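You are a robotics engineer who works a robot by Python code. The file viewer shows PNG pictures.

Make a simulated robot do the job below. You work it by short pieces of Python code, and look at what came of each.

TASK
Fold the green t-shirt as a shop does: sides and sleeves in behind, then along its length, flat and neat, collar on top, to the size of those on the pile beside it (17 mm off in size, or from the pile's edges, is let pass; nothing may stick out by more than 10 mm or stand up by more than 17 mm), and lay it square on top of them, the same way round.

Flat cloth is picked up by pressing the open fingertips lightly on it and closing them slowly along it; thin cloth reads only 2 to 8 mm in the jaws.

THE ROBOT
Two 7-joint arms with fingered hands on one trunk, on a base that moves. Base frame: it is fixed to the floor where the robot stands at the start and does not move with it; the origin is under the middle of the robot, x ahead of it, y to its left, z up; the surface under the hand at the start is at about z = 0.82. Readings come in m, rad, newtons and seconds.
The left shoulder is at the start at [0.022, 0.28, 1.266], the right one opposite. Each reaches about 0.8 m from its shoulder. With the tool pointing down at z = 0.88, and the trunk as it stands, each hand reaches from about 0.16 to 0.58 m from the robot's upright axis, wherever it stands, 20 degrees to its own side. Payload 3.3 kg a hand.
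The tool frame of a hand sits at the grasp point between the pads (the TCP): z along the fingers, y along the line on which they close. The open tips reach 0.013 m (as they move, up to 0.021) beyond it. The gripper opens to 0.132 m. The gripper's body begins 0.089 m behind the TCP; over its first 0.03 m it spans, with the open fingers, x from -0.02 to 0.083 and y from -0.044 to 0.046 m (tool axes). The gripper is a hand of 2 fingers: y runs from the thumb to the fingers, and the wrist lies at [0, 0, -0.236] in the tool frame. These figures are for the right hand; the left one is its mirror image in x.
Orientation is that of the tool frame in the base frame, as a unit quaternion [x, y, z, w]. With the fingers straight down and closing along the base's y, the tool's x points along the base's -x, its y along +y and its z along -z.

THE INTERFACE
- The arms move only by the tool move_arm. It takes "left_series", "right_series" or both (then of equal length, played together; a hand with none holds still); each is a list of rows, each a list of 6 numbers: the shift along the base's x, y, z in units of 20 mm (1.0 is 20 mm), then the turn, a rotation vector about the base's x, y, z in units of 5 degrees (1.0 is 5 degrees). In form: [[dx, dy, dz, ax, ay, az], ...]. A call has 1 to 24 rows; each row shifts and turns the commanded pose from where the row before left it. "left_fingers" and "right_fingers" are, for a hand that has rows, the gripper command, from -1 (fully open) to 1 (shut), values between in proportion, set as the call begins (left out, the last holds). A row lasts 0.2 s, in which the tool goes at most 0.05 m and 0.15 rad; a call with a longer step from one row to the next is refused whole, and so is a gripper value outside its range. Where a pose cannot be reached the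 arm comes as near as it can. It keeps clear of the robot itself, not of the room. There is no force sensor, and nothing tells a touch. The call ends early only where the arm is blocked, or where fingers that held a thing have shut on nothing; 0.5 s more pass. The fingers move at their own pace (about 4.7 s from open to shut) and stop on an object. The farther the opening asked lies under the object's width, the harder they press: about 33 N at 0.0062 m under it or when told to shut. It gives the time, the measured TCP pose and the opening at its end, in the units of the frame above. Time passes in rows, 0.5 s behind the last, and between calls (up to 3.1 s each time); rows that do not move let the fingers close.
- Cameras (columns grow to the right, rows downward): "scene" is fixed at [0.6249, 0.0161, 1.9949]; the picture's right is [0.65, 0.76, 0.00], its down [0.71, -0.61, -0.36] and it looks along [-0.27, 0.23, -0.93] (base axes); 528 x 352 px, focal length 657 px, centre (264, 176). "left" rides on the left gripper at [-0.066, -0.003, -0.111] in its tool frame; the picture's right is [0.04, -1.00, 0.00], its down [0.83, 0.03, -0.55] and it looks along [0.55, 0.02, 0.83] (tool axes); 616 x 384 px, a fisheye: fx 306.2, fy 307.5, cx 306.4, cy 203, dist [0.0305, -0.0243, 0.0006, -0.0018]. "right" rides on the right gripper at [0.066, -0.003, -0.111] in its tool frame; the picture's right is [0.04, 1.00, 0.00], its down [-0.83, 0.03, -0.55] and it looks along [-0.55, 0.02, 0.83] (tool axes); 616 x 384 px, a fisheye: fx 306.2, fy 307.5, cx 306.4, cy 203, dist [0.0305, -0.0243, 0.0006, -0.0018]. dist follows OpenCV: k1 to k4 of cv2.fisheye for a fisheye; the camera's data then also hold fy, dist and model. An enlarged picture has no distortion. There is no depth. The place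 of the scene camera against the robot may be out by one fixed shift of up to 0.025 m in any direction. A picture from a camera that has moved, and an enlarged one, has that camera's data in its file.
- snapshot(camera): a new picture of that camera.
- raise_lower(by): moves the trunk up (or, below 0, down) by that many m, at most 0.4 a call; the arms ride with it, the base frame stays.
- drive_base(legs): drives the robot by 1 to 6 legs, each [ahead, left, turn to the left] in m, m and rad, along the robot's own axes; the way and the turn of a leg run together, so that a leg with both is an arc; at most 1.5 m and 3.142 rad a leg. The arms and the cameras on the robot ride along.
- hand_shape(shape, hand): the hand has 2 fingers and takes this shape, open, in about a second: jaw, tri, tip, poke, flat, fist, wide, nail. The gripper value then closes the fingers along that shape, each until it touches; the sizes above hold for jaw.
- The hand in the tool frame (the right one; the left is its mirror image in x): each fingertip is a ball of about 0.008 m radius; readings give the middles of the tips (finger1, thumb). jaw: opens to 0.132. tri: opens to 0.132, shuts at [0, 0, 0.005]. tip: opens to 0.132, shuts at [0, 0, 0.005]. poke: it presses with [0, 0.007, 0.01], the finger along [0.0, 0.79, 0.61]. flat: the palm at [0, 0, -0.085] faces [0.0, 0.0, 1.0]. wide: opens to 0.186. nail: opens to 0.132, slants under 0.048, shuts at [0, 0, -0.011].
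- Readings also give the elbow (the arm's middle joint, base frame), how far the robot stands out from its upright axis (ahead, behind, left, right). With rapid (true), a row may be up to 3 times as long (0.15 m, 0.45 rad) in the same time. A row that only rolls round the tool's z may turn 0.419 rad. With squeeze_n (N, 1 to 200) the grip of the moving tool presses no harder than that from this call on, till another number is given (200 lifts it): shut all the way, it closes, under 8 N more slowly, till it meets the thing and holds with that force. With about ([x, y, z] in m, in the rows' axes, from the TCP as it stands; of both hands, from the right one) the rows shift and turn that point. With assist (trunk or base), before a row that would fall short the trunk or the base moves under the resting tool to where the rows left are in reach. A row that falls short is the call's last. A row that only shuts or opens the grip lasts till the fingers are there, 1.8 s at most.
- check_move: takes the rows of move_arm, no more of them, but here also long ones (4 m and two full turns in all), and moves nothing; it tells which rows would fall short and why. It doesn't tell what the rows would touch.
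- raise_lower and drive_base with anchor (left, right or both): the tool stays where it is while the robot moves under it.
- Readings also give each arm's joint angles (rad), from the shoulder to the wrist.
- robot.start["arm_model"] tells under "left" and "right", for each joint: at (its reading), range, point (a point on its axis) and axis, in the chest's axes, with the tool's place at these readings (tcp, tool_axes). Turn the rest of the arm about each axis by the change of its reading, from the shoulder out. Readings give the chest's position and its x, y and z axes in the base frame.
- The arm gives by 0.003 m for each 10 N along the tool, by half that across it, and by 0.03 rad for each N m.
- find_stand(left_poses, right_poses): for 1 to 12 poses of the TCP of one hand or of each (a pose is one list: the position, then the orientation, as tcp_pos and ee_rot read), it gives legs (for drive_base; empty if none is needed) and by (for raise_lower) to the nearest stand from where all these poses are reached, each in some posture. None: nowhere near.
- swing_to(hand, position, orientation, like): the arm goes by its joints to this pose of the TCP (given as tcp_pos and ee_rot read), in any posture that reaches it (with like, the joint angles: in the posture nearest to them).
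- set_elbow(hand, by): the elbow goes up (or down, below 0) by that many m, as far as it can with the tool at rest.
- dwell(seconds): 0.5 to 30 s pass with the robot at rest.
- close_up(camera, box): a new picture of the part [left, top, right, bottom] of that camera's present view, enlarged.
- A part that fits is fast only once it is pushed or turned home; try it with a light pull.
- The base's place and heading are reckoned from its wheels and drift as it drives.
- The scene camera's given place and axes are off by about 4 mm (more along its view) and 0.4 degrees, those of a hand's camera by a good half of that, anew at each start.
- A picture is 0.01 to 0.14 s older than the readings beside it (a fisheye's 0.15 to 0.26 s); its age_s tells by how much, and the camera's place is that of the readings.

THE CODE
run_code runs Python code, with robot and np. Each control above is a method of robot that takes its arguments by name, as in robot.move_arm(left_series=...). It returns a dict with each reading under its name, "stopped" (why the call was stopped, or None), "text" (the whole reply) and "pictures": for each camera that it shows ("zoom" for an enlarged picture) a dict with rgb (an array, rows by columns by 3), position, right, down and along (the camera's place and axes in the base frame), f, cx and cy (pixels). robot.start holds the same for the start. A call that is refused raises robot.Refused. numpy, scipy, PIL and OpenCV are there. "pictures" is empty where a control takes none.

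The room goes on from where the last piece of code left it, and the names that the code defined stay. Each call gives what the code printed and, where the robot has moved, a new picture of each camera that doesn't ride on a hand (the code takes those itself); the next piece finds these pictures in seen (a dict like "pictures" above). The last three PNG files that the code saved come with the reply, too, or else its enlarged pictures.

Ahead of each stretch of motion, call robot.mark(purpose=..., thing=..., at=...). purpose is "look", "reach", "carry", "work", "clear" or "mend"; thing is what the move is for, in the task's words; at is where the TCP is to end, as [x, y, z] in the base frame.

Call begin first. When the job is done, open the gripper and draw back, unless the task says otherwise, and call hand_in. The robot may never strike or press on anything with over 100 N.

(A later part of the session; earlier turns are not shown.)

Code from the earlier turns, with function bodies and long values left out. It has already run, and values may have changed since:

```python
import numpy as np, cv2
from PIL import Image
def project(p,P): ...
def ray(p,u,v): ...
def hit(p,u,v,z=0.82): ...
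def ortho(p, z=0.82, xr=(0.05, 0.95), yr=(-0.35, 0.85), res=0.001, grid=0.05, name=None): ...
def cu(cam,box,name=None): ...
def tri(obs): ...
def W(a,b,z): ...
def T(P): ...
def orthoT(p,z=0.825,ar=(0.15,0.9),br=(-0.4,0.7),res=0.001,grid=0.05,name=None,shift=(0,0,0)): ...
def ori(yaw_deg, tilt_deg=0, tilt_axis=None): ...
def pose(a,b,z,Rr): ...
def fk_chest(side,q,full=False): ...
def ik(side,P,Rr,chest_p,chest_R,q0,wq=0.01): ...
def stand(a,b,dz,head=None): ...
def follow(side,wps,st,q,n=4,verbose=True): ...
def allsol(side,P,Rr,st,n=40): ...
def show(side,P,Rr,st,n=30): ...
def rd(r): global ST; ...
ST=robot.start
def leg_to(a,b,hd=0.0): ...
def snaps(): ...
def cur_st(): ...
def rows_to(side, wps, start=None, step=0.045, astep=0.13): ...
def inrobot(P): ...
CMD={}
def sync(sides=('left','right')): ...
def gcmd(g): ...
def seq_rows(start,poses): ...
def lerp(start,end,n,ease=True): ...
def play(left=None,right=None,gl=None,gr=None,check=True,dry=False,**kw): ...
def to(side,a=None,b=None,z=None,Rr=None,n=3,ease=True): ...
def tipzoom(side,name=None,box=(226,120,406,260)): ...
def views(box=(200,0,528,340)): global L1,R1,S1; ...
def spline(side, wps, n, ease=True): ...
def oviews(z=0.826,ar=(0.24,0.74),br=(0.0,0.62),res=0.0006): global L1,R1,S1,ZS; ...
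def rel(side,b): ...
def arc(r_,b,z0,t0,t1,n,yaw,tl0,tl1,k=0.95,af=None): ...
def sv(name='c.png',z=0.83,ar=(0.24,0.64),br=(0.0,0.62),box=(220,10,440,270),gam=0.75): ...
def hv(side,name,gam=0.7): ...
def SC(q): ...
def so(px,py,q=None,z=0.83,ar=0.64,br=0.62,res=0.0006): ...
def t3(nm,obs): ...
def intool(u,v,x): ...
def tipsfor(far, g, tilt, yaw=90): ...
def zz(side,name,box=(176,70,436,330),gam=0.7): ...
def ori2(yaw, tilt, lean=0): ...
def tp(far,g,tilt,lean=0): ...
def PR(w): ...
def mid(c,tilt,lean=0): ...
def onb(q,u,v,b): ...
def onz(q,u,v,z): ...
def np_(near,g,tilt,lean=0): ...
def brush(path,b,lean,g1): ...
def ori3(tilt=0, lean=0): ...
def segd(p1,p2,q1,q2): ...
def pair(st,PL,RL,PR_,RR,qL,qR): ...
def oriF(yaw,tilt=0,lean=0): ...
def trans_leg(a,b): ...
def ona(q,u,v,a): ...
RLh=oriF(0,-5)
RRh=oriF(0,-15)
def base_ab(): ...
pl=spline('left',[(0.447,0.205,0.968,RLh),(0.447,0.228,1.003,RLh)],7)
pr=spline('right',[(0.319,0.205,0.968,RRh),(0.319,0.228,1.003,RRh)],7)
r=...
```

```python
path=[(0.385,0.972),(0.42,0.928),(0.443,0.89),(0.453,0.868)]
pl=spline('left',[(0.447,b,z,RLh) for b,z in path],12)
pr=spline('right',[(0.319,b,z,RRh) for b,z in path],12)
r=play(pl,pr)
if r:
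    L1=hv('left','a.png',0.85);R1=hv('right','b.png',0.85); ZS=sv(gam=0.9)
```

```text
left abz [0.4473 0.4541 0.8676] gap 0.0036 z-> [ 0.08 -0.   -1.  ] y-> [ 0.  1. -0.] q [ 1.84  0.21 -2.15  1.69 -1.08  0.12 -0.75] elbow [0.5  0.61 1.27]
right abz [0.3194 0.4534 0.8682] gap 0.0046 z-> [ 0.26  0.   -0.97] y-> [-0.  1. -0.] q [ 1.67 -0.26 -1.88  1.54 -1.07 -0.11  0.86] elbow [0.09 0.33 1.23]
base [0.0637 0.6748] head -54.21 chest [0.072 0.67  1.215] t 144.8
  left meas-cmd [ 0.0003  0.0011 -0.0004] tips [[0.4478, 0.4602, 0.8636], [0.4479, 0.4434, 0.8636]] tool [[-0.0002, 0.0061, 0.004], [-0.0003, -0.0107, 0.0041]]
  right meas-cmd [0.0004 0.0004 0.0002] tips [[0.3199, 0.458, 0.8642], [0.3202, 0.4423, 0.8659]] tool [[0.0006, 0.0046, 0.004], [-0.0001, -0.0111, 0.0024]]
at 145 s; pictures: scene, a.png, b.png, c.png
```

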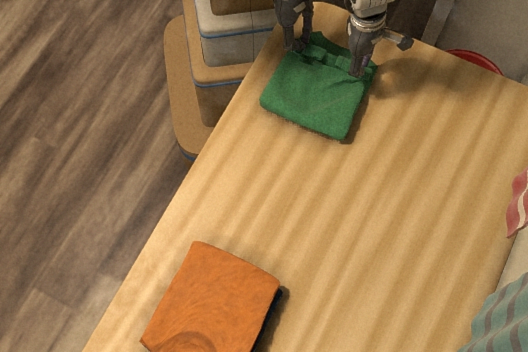

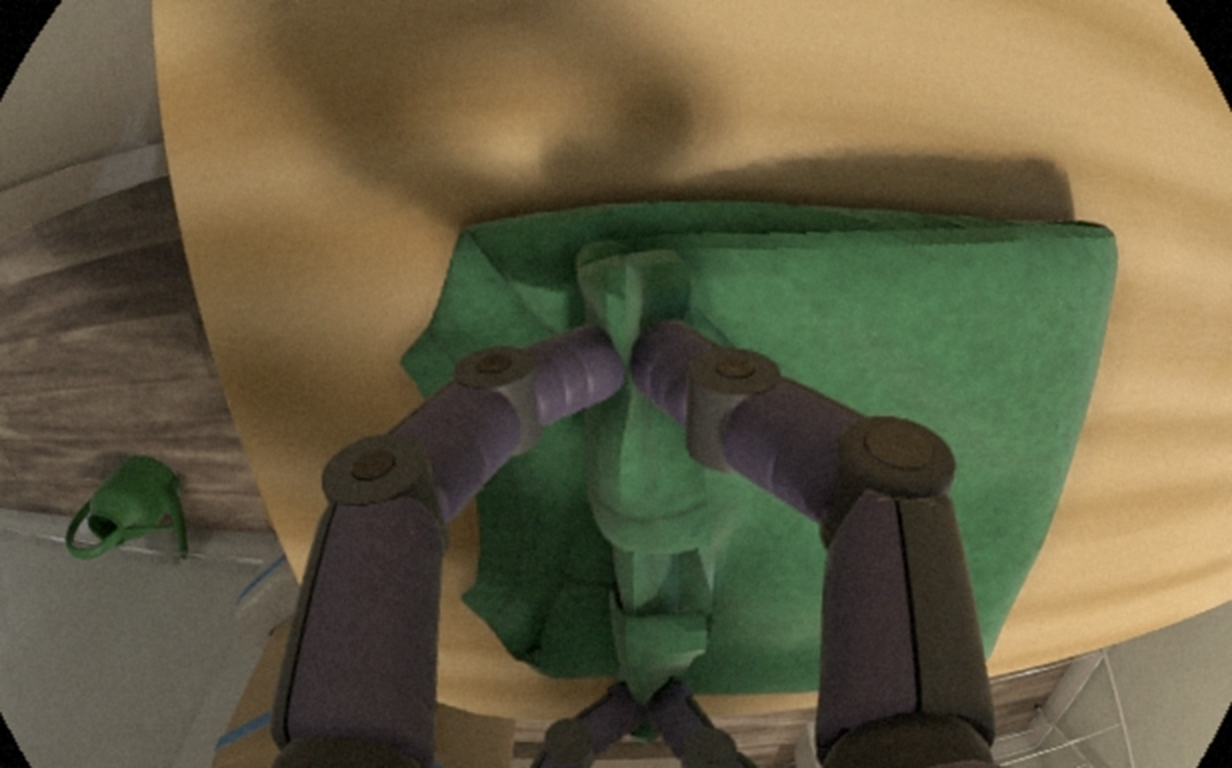

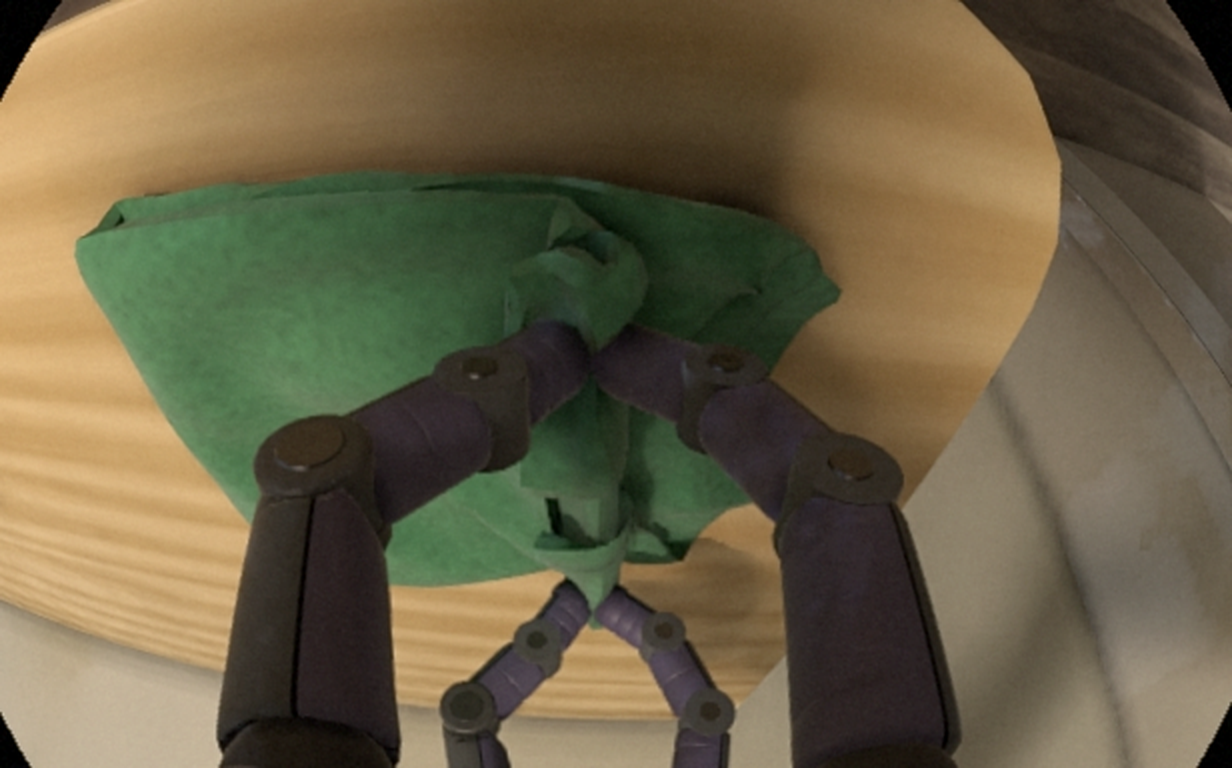

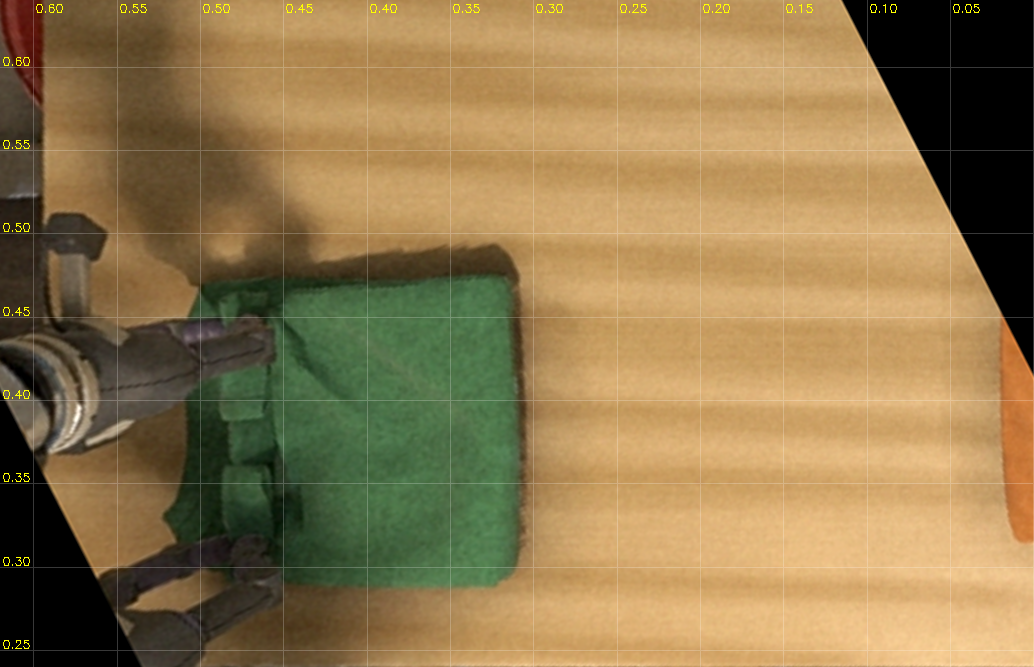

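```python
for nm,q,u,v,zs in(('L fold far',L1,1117,245,(0.83,0.84,0.85)),('L fold near',L1,987,655,(0.83,0.84,0.85)),('L collar far tip',L1,401,360,(0.823,0.828)),('L collar near tip',L1,463,598,(0.823,0.828)),('L shoulder',L1,462,231,(0.828,0.835)),('R fold near',R1,76,248,(0.83,0.84,0.85)),('R collar near tip',R1,841,293,(0.823,0.828))):
    print(nm,[onz(q,u/2,v/2,z) for z in zs])
t3('fold far',[(L1,1115/2,232/2),so(509,279)])
t3('fold near',[(R1,78/2,242/2),so(497,585)])
ZL=zz('left','a.png',(420,60,600,240),0.85); ZR=zz('right','b.png',(10,50,190,230),0.85)
```

```text
L fold far [array([0.4707, 0.2911, 0.83  ]), array([0.4728, 0.3015, 0.84  ]), array([0.4749, 0.3119, 0.85  ])]
L fold near [array([0.2768, 0.2833, 0.83  ]), array([0.2915, 0.2942, 0.84  ]), array([0.3062, 0.3052, 0.85  ])]
L collar far tip [array([0.4332, 0.5186, 0.823 ]), array([0.4353, 0.5165, 0.828 ])]
L collar near tip [array([0.3334, 0.5169, 0.823 ]), array([0.3387, 0.5149, 0.828 ])]
L shoulder [array([0.4712, 0.493 , 0.828 ]), array([0.4727, 0.4911, 0.835 ])]
R fold near [array([0.3044, 0.2821, 0.83  ]), array([0.2983, 0.2953, 0.84  ]), array([0.2922, 0.3085, 0.85  ])]
R collar near tip [array([0.3263, 0.5191, 0.823 ]), array([0.3226, 0.5166, 0.828 ])]
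fold far [0.4758 0.3078 0.8443] [0.0018 0.0018]
fold near [0.2922 0.3115 0.8501] [0.002 0.002]
at 145 s; pictures: a.png, b.png
```

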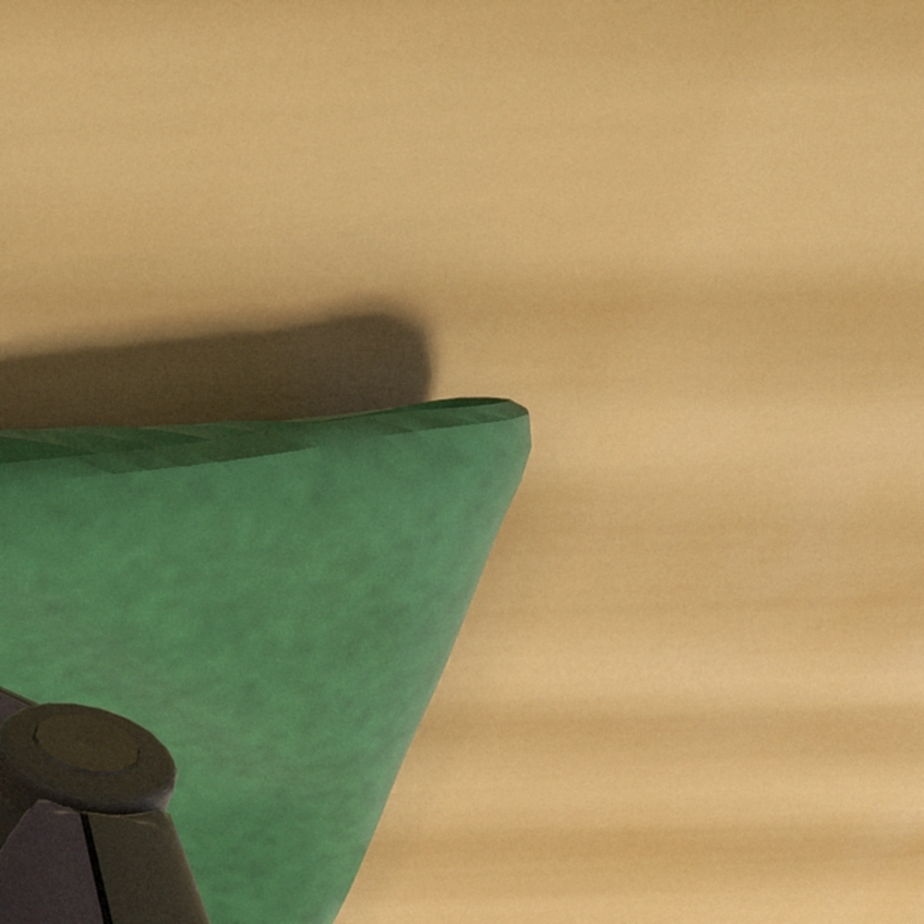

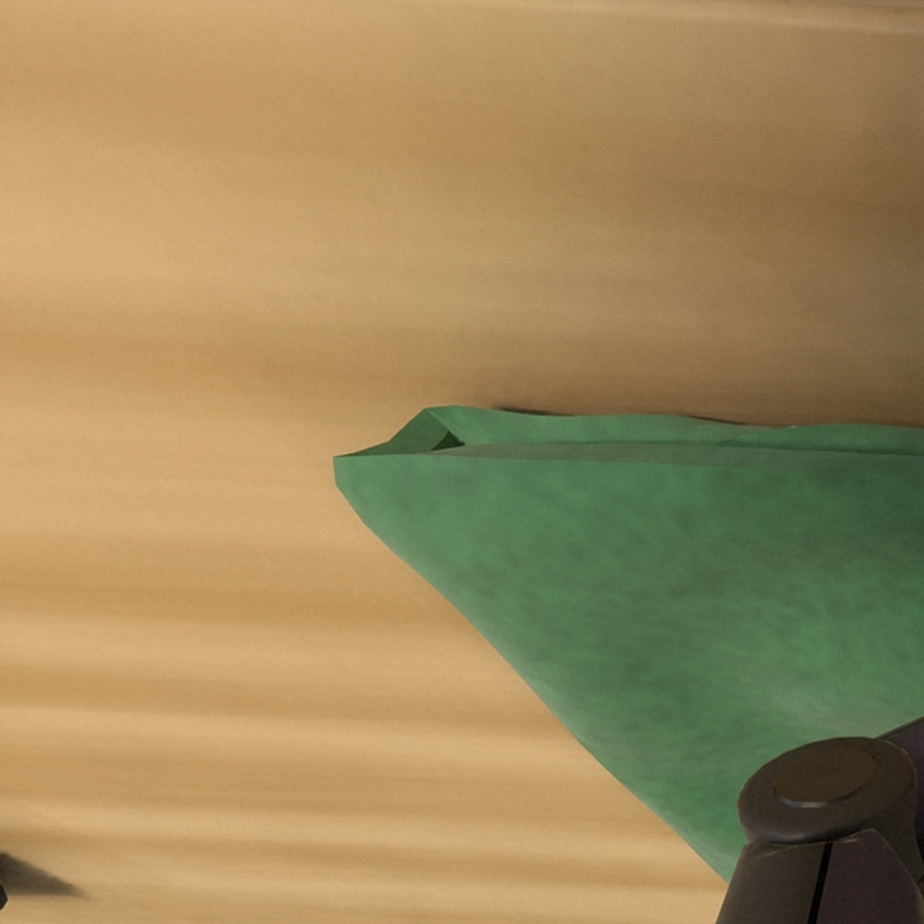

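```python
r=play(to('left',a=0.449,b=0.438,z=0.861,n=4),to('right',a=0.321,b=0.438,z=0.861,n=4))
def outer(a,b,z,g,tilt,lean):
    Rr=oriF(0,tilt,lean); return (W(a,b,z)-Rr.apply([0,-(g/2+0.008),0.0045]),Rr)
robot.mark(purpose='work',thing='green t-shirt, smooth the hem flat',at=list(W(0.449,0.51,0.89)))
path=[(0.428,0.857,0),(0.428,0.856,2),(0.429,0.855,4),(0.432,0.854,6),(0.438,0.853,8),(0.447,0.853,10),(0.458,0.853,12),(0.469,0.853,14),(0.480,0.853,16),(0.490,0.853,18),(0.498,0.856,19),(0.502,0.866,20),(0.50,0.882,19),(0.49,0.90,16)]
def bp(a,tilt): return [outer(a,b,z,min(0.026,0.003+0.0056*k),tilt,ln) for k,(b,z,ln) in enumerate(path)]
r=play(bp(0.449,-5),bp(0.322,-15),0.026,0.026)
if r:
    L1=hv('left','a.png',0.85);R1=hv('right','b.png',0.85); ZS=sv(gam=0.9)
```

```text
left abz [0.4485 0.4395 0.8607] gap 0.0036 z-> [ 0.08 -0.   -1.  ] y-> [ 0.  1. -0.] q [ 1.82  0.17 -2.17  1.59 -1.07  0.14 -0.79] elbow [0.5  0.6  1.26]
right abz [0.3208 0.4383 0.8612] gap 0.0046 z-> [ 0.26  0.   -0.97] y-> [-0.  1.  0.] q [ 1.66 -0.24 -1.9   1.52 -1.05 -0.11  0.8 ] elbow [0.09 0.32 1.23]
base [0.0637 0.6748] head -54.21 chest [0.072 0.67  1.215] t 146.0
  left meas-cmd [-0.0005  0.0015 -0.0003] tips [[0.4491, 0.4456, 0.8567], [0.4491, 0.4288, 0.8567]] tool [[-0.0002, 0.0061, 0.004], [-0.0003, -0.0107, 0.0041]]
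  right meas-cmd [-0.0002  0.0003  0.0002] tips [[0.3213, 0.443, 0.8572], [0.3216, 0.4273, 0.8589]] tool [[0.0006, 0.0046, 0.004], [-0.0001, -0.0111, 0.0024]]
left abz [0.4487 0.5102 0.9102] gap 0.0125 z-> [ 0.09  0.28 -0.96] y-> [0.   0.96 0.28] q [ 1.94  0.13 -2.18  1.64 -1.26  0.45 -0.83] elbow [0.48 0.6  1.3 ]
right abz [0.321  0.5094 0.9096] gap 0.0264 z-> [ 0.26  0.26 -0.93] y-> [0.01 0.96 0.28] q [ 1.66 -0.18 -1.74  1.59 -1.01  0.04  0.89] elbow [0.08 0.31 1.23]
base [0.0637 0.6748] head -54.21 chest [0.071 0.67  1.215] t 150.2
  left meas-cmd [0.0001 0.0013 0.0001] tips [[0.4495, 0.5243, 0.9096], [0.4485, 0.4969, 0.902]] tool [[-0.0004, 0.0133, 0.0046], [0.0004, -0.0151, 0.0041]]
  right meas-cmd [ 0.0002  0.0004 -0.0004] tips [[0.3229, 0.5311, 0.9104], [0.3217, 0.4897, 0.8991]] tool [[-0.0004, 0.0211, 0.0055], [0.0004, -0.0218, 0.0047]]
at 150 s; pictures: scene, a.png, b.png, c.png
```

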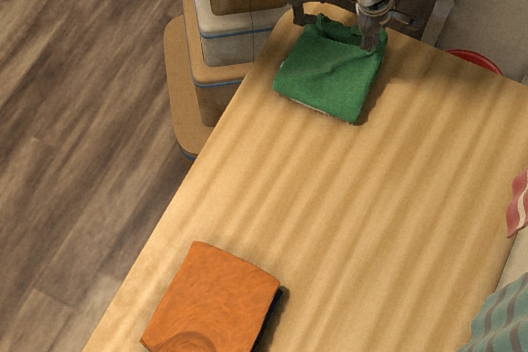

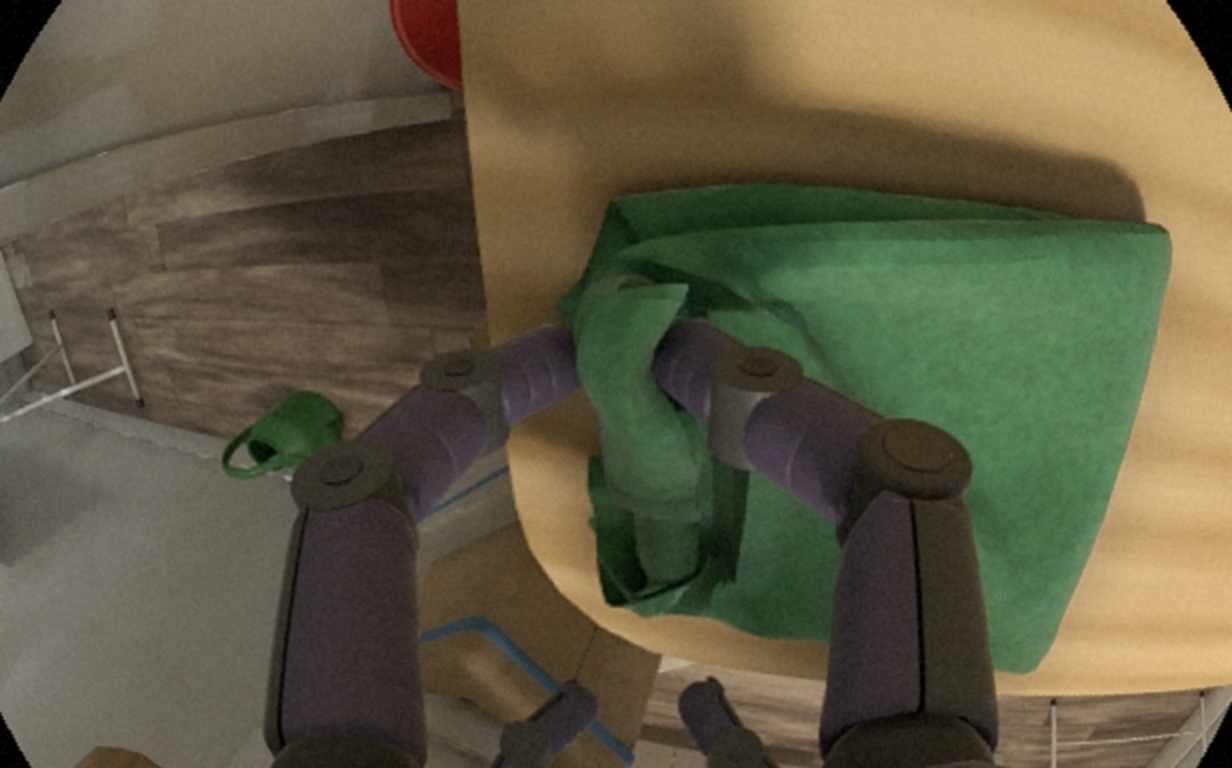

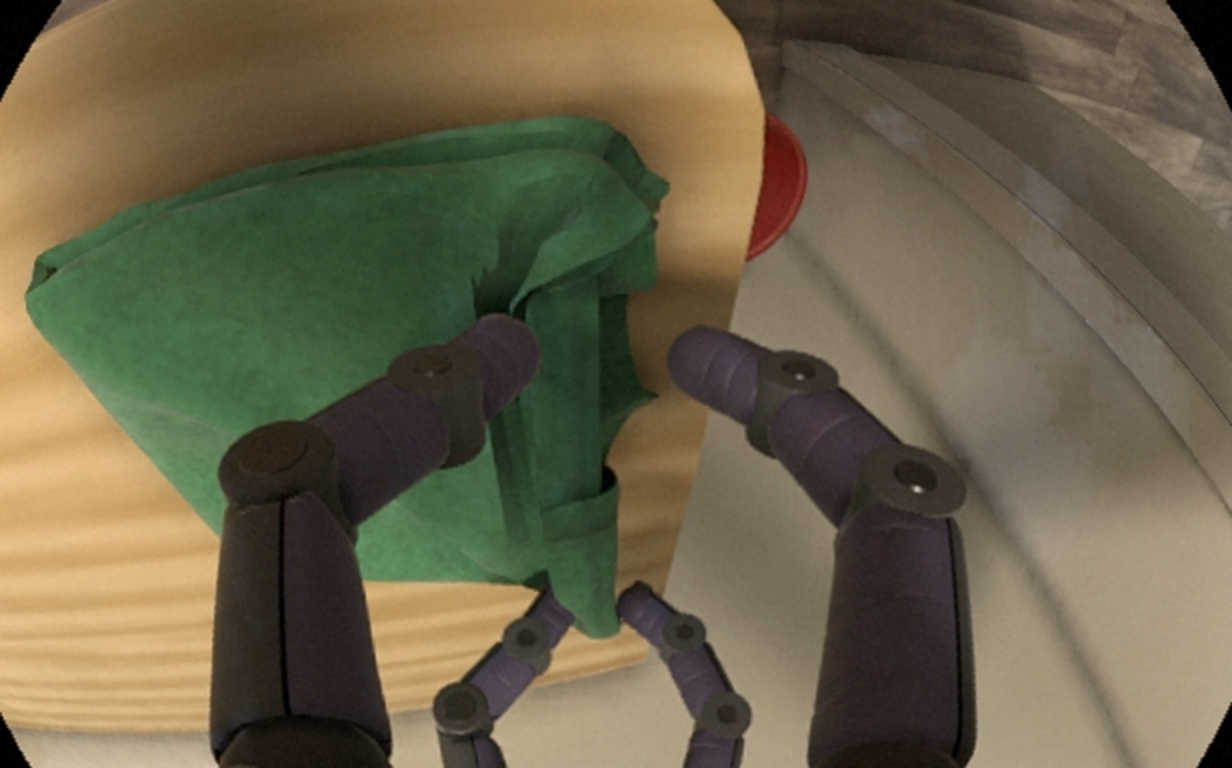

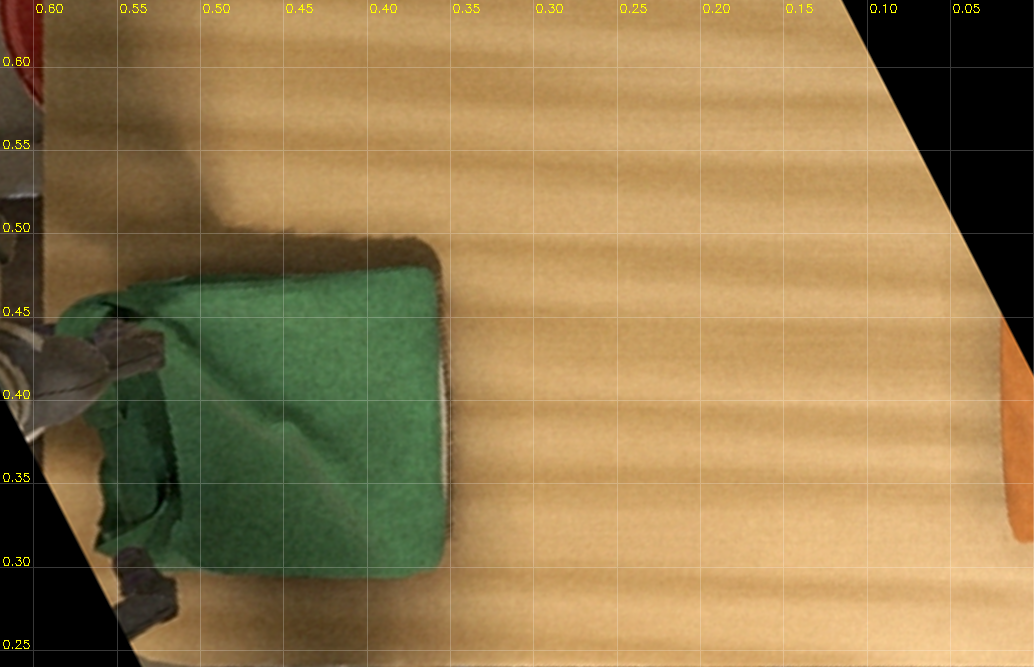

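```python
ZL=zz('left','a.png',(226,80,426,320),0.75); ZR=zz('right','b.png',(200,50,400,340),0.75)
q=cu('scene',[280,0,400,80]); Image.fromarray((255*(q['rgb']/255.)**0.8).astype(np.uint8)).resize((1056,704),Image.LANCZOS).save('c.png')
print(ST['text'])
```

```text
clock: 150.2
left_tcp_pos: [0.2215, 0.6423, 0.9102]
left_ee_rot: [-0.183, 0.972, 0.147, 0.014]
left_finger_gap: 0.0125
left_shape: jaw
left_fingertips: [[-0.0004, 0.0133, 0.0046], [0.0004, -0.0151, 0.0041]]
left_joint angles: [1.937, 0.134, -2.183, 1.639, -1.265, 0.447, -0.826]
left_elbow: [0.218, 0.742, 1.299]
right_tcp_pos: [0.1037, 0.5931, 0.9096]
right_ee_rot: [-0.169, 0.967, 0.16, 0.101]
right_finger_gap: 0.0264
right_shape: jaw
right_fingertips: [[-0.0004, 0.0211, 0.0055], [0.0004, -0.0218, 0.0047]]
right_joint angles: [1.66, -0.178, -1.738, 1.592, -1.009, 0.045, 0.887]
right_elbow: [-0.044, 0.319, 1.23]
left joints allow a turn about the tool's z of: [2.269, -3.84]
right joints allow a turn about the tool's z of: [2.269, -2.443]
trunk travel left (down, up): [-0.497, 0.264]
robot x, y, heading: [-0.1971, 0.6485, -0.557]
stands out: [0.45, 0.3, 0.36, 0.34]
chest position: [-0.1884, 0.6472, 1.2153]
chest axes: [[0.8484, -0.5288, -0.0242], [0.529, 0.8486, -0.0008], [0.021, -0.0121, 0.9997]]
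at 150 s; pictures: a.png, b.png, c.png
```

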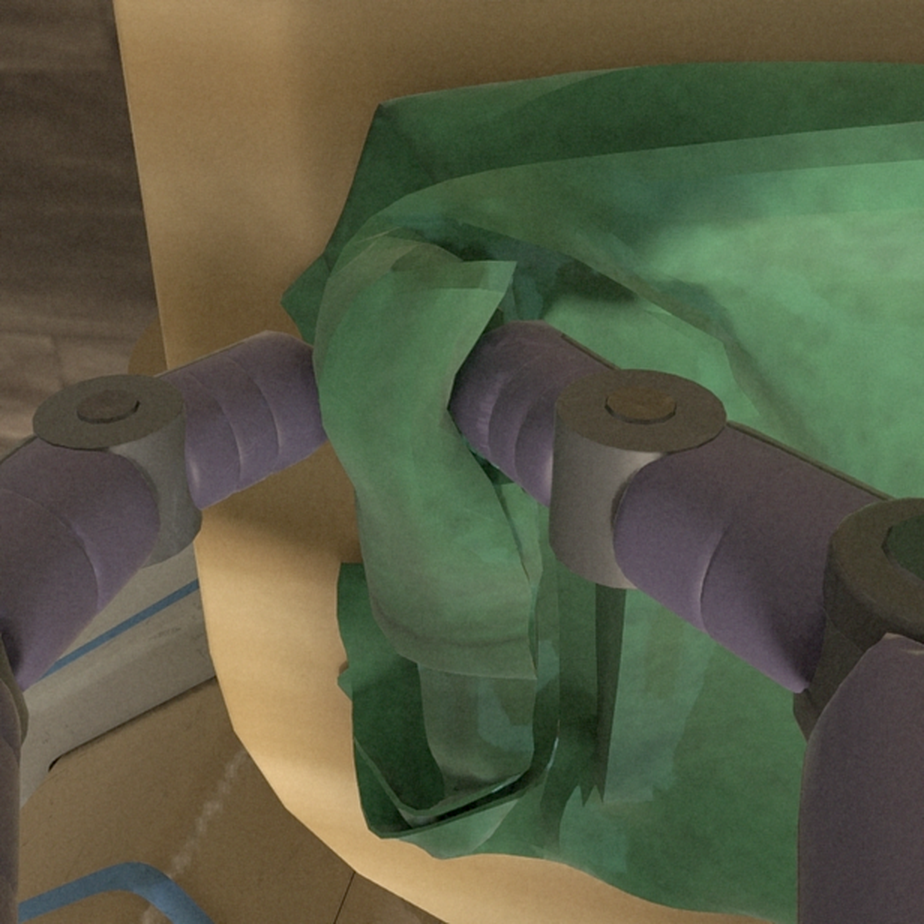

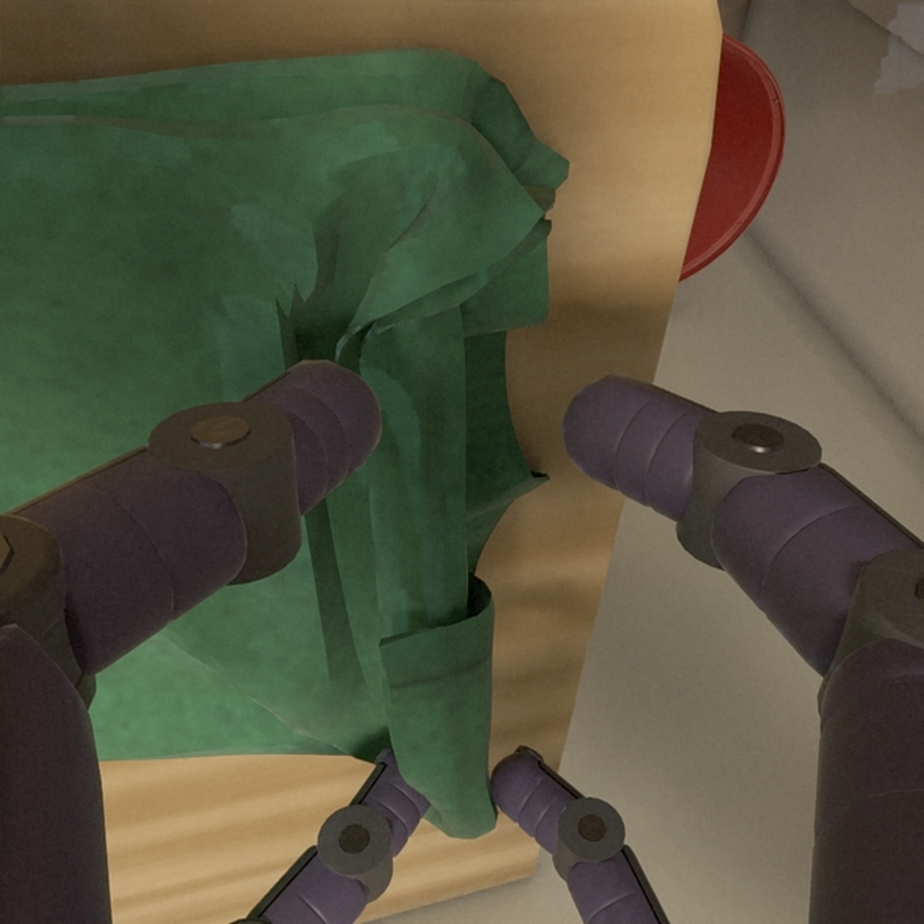

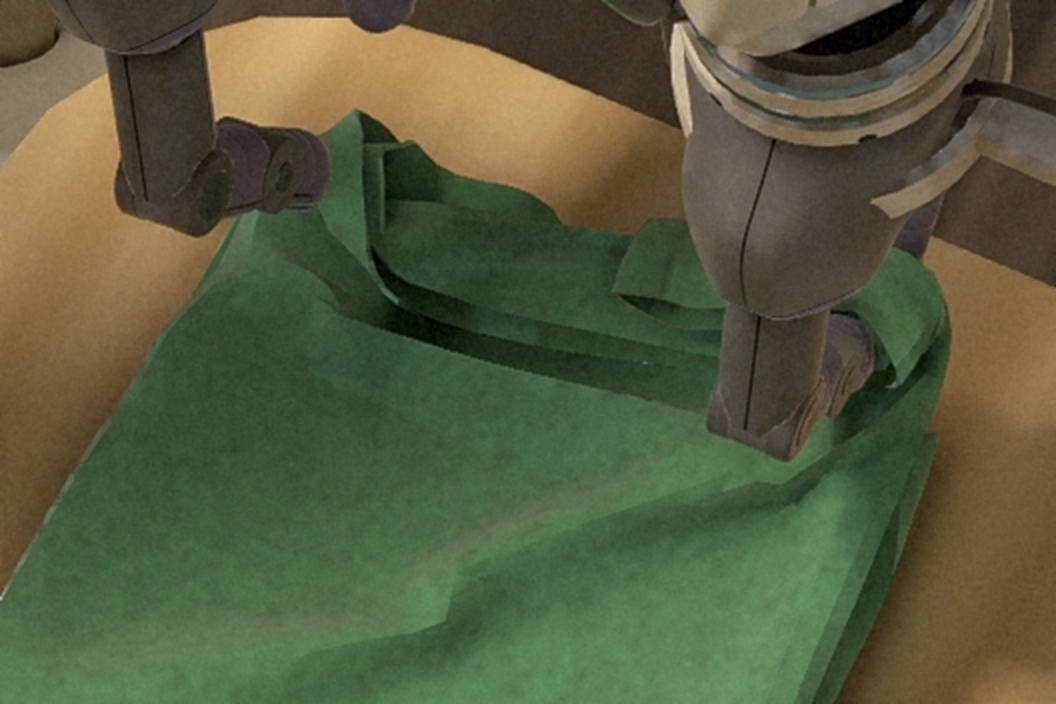

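```python
for nm,q,u,v,zs in(('L fold far',L1,1170,245,(0.84,0.845,0.85)),('L fold near',L1,1033,672,(0.84,0.845,0.85)),('L collar far tip',L1,557,302,(0.823,0.828)),('L shoulder',L1,612,198,(0.828,0.835)),('R fold near',R1,25,298,(0.84,0.845,0.85)),('R collar near tip',R1,669,186,(0.823,0.828)),('R collar far tip',R1,657,396,(0.823,0.828)),('R neck',R1,627,320,(0.823,0.828)),('R flap corner',R1,655,287,(0.835,0.845))):
    print(nm,[onz(q,u/2,v/2,z) for z in zs])
t3('far hem corner',[(ZL,515/1.5,262/1.5),(SC(q_:=cu('scene',[280,0,400,80])),895/2,385/2)])
t3('flap2 edge corner',[(ZL,535/1.5,680/1.5),(ZR,380/1.5,640/1.5)])
t3('near hem corner',[(ZL,380/1.5,838/1.5),(ZR,545/1.5,212/1.5)])
t3('near flap corner',[(ZL,340/1.5,563/1.5),(ZR,549/1.5,324/1.5)])
t3('hem mid near',[(ZL,555/1.5,760/1.5),(ZR,337/1.5,345/1.5)])
```

```text
L fold far [array([0.4778, 0.3501, 0.84  ]), array([0.4785, 0.3536, 0.845 ]), array([0.4792, 0.357 , 0.85  ])]
L fold near [array([0.2841, 0.3374, 0.84  ]), array([0.2902, 0.3412, 0.845 ]), array([0.2963, 0.345 , 0.85  ])]
L collar far tip [array([0.4324, 0.5584, 0.823 ]), array([0.4342, 0.5563, 0.828 ])]
L shoulder [array([0.4716, 0.5339, 0.828 ]), array([0.4728, 0.5318, 0.835 ])]
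R fold near [array([0.3081, 0.3364, 0.84  ]), array([0.3055, 0.3411, 0.845 ]), array([0.3029, 0.3458, 0.85  ])]
R collar near tip [array([0.3256, 0.5526, 0.823 ]), array([0.3228, 0.5506, 0.828 ])]
R collar far tip [array([0.4308, 0.5575, 0.823 ]), array([0.4249, 0.5553, 0.828 ])]
R neck [array([0.3828, 0.5409, 0.823 ]), array([0.3783, 0.5392, 0.828 ])]
R flap corner [array([0.3585, 0.5463, 0.835 ]), array([0.3503, 0.5423, 0.845 ])]
far hem corner [0.4664 0.4955 0.9127] [0.0034 0.0034]
flap2 edge corner [0.3959 0.4934 0.8904] [0.0004 0.0004]
near hem corner [0.315  0.5341 0.8566] [0.0013 0.0013]
near flap corner [0.3675 0.5503 0.8253] [0.001 0.001]
hem mid near [0.3434 0.4946 0.8517] [0. 0.]
at 150 s; pictures: 325_zoom.png
```

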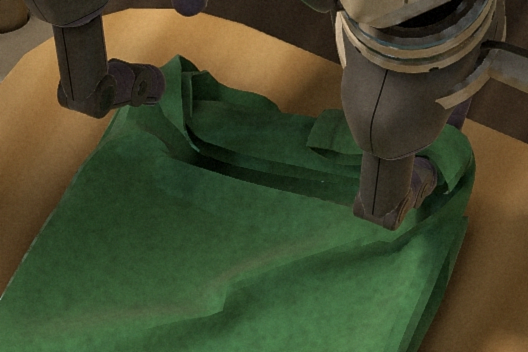

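```python
robot.mark(purpose='mend',thing='green t-shirt, curled hem',at=list(W(0.44,0.475,0.90)))
P=[(0.514,0.90,10),(0.517,0.888,5),(0.519,0.877,0),(0.52,0.87,-3),(0.52,0.868,-3),(0.52,0.868,-3),(0.52,0.868,-3),(0.52,0.868,-3),(0.52,0.87,-2),(0.519,0.882,0),(0.515,0.90,3),(0.505,0.915,7),(0.49,0.92,11)]
r=play([(W(0.451,b,z),oriF(0,-5,ln)) for b,z,ln in P],None,gl=0.055)
if r:
    L1=hv('left','a.png',0.8);R1=hv('right','b.png',0.8); ZS=sv(gam=0.9,box=(260,0,410,140))
```

```text
left abz [0.4509 0.4912 0.9199] gap 0.0547 z-> [ 0.09  0.19 -0.98] y-> [0.   0.98 0.19] q [ 1.96  0.18 -2.14  1.67 -1.25  0.39 -0.81] elbow [0.49 0.61 1.31]
right abz [0.3212 0.509  0.9099] gap 0.0264 z-> [ 0.26  0.27 -0.93] y-> [0.   0.96 0.28] q [ 1.66 -0.18 -1.74  1.59 -1.01  0.05  0.89] elbow [0.08 0.31 1.23]
base [0.0637 0.6748] head -54.21 chest [0.071 0.67  1.215] t 153.3
  left meas-cmd [-0.0001  0.0012 -0.0001] tips [[0.452, 0.5283, 0.922], [0.4514, 0.4565, 0.9079]] tool [[-0.0005, 0.0368, 0.0051], [-0.0001, -0.0364, 0.0051]]
at 153 s; pictures: scene, a.png, b.png, c.png
```

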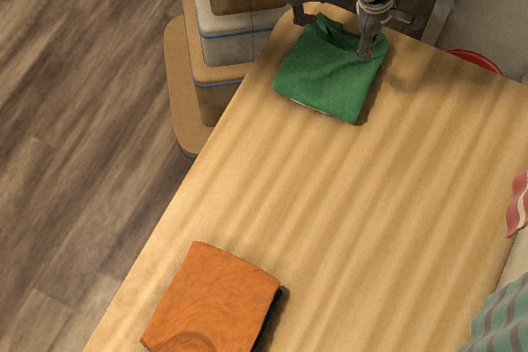

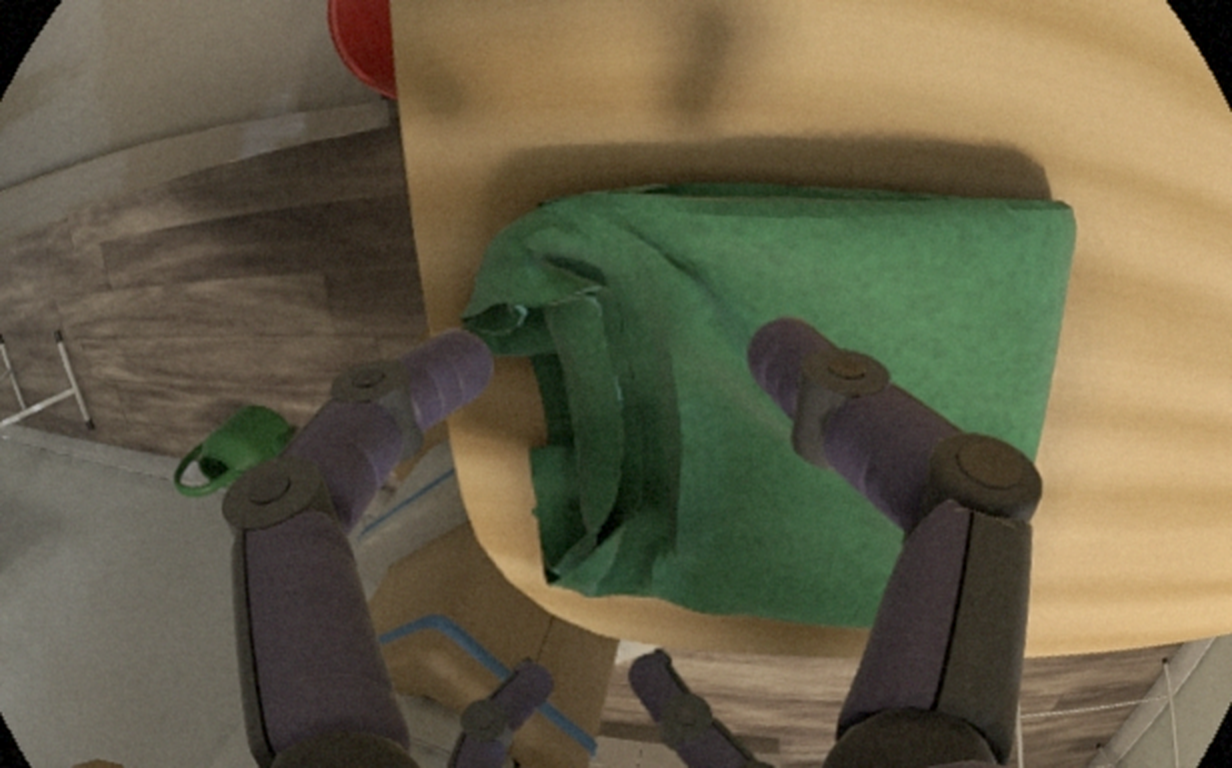

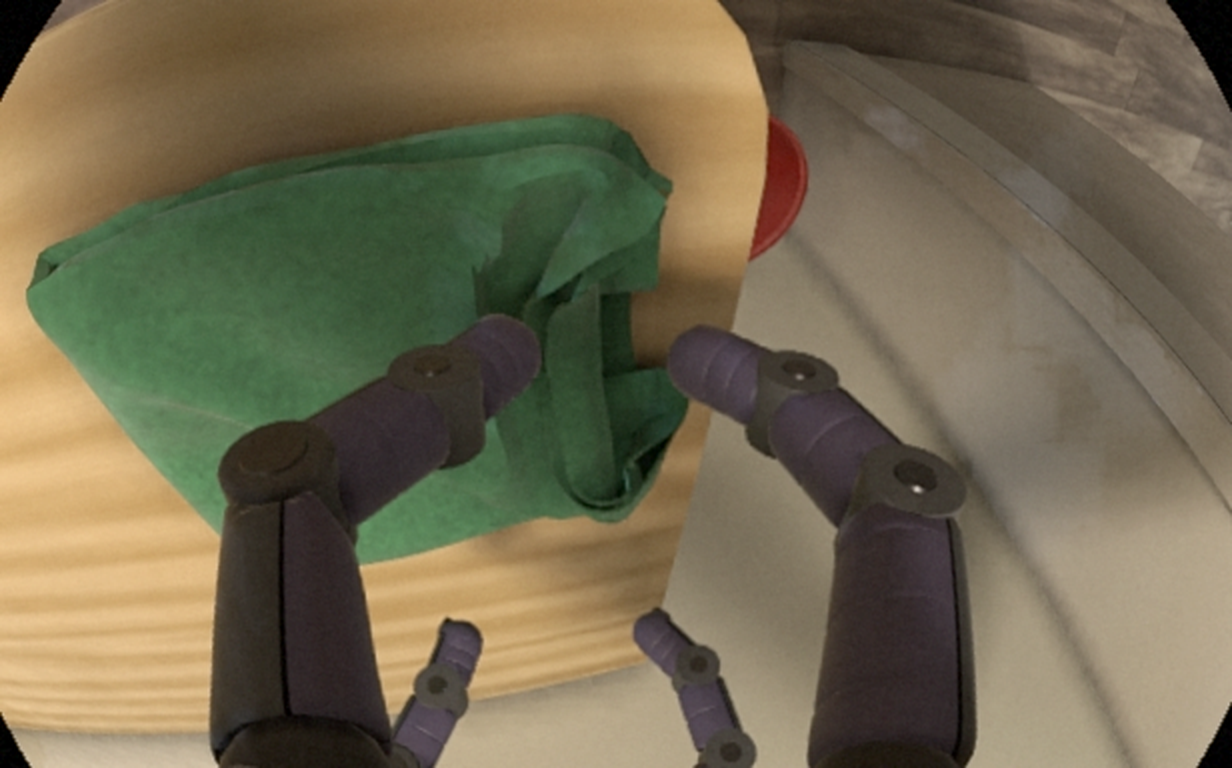

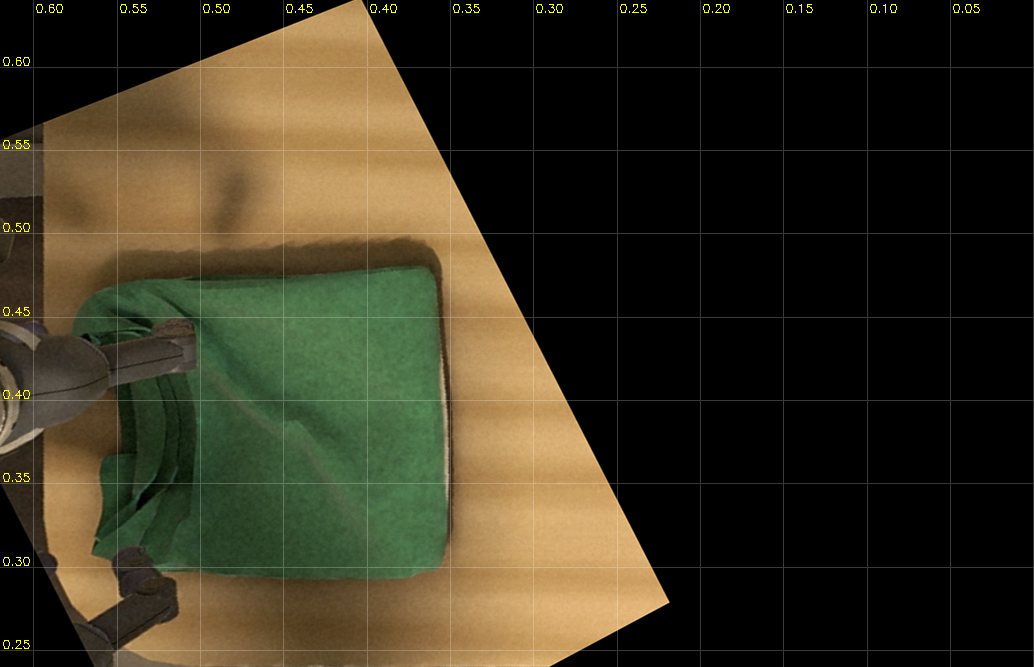

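```python
def spread_pose(a,bpin,zpin,g,dz,tilt):
    ln=np.degrees(np.arcsin(min(0.45,dz/(g+0.016)))); return outer(a,bpin,zpin,g,tilt,ln)
robot.mark(purpose='mend',thing='green t-shirt, curled hem',at=list(W(0.385,0.475,0.845)))
S0p=spread_pose(0.385,0.462,0.835,0.012,0.009,3)
Sh=(S0p[0]+[0,0,0.045],S0p[1])
pl=spline('left',[(0.41,0.478,0.912,oriF(0,0,15)),(*T(Sh[0]),Sh[1]),(*T(S0p[0]),S0p[1])],14)
pr=spline('right',[(0.305,0.44,0.925,oriF(0,-15,6)),(0.30,0.365,0.915,RRh)],10)
r=play(pl,pr,0.012,0.034)
if r:
    ZL=zz('left','a.png',(156,60,456,360),0.75);R1=hv('right','b.png',0.8)
```

```text
left abz [0.3847 0.4736 0.8445] gap 0.0125 z-> [-0.05  0.32 -0.95] y-> [-0.    0.95  0.32] q [ 1.71 -0.07 -2.2   1.29 -1.21  0.54 -0.87] elbow [0.44 0.56 1.24]
right abz [0.2992 0.3644 0.9152] gap 0.0338 z-> [ 0.26  0.   -0.97] y-> [0. 1. 0.] q [ 1.78 -0.01 -1.85  1.61 -1.07  0.01  0.7 ] elbow [0.05 0.28 1.26]
base [0.0637 0.6748] head -54.21 chest [0.071 0.669 1.216] t 156.5
  left meas-cmd [-0.0006 -0.0003  0.0007] tips [[0.385, 0.4895, 0.8449], [0.3842, 0.4627, 0.837]] tool [[-0.0006, 0.0152, 0.0047], [0.0004, -0.0127, 0.0036]]
  right meas-cmd [-0.0008 -0.0006  0.0002] tips [[0.3003, 0.3888, 0.9106], [0.2994, 0.3381, 0.91]] tool [[0.0001, 0.0244, 0.0048], [0.0011, -0.0263, 0.005]]
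at 156 s; pictures: scene, a.png, b.png
```

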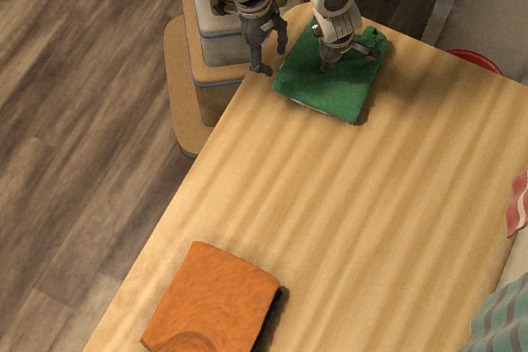

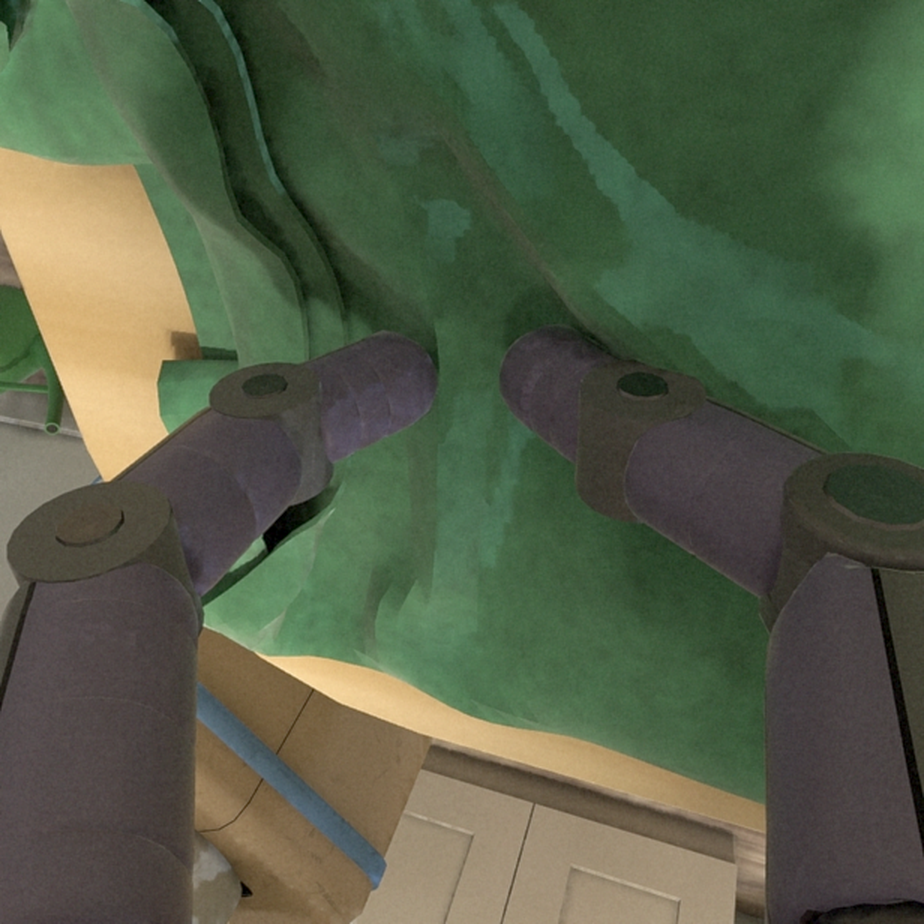

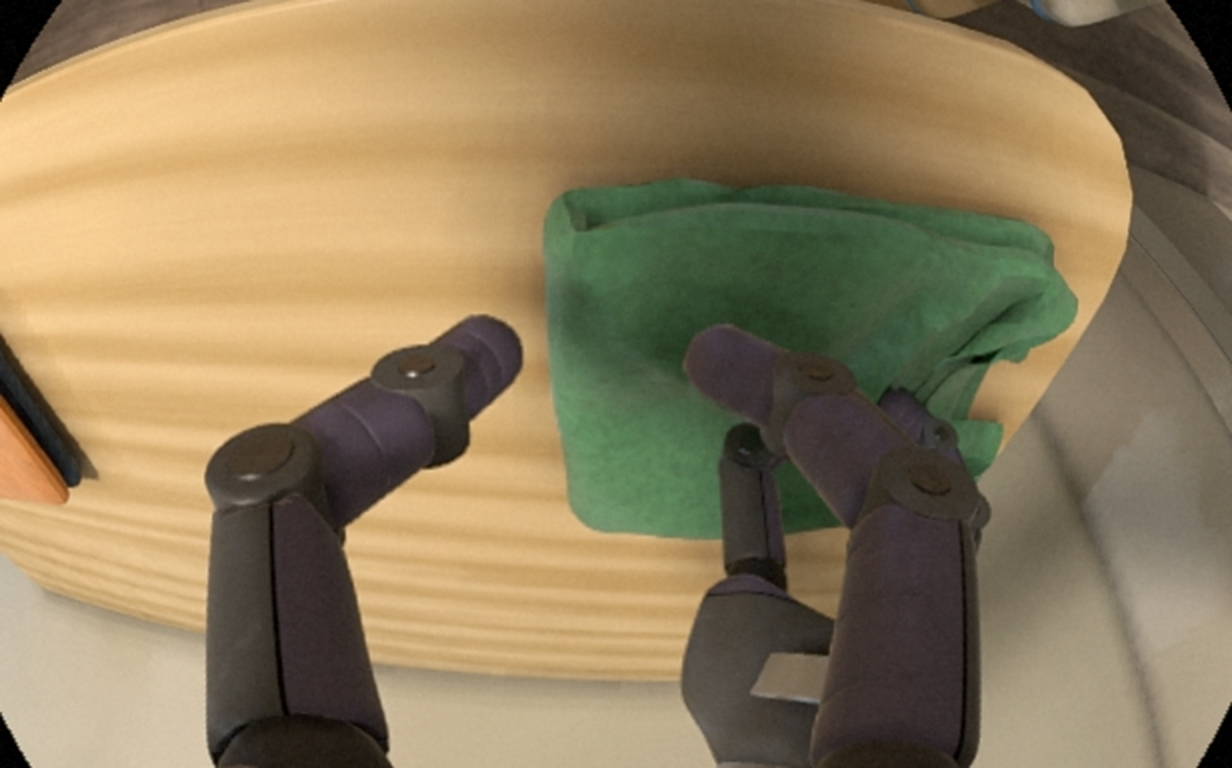

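```python
pl=[]
for k in range(1,15):
    g=min(0.085,0.012+0.0056*max(0,k-0.2)); pl.append(spread_pose(0.385,0.462,0.8338,g,0.008-0.002*min(1,k/8),3))
r=play(pl,None,gl=0.085)
if r:
    L1=hv('left','a.png',0.8);R1=hv('right','b.png',0.8)
```

```text
left abz [0.385  0.5113 0.8427] gap 0.084 z-> [-0.06  0.05 -1.  ] y-> [0.   1.   0.05] q [ 1.78  0.29 -2.11  1.92 -1.04  0.08 -0.61] elbow [0.52 0.62 1.25]
right abz [0.2995 0.3645 0.9157] gap 0.0338 z-> [ 0.26  0.   -0.97] y-> [0. 1. 0.] q [ 1.8  -0.01 -1.84  1.62 -1.08  0.02  0.71] elbow [0.04 0.28 1.26]
base [0.0637 0.6748] head -54.21 chest [0.071 0.67  1.21 ] t 159.7
  left meas-cmd [-0.0002 -0.0008  0.0014] tips [[0.3857, 0.562, 0.8411], [0.3847, 0.4609, 0.8344]] tool [[-0.0008, 0.0505, 0.0042], [-0.0001, -0.0508, 0.0057]]
at 160 s; pictures: scene, a.png, b.png
```

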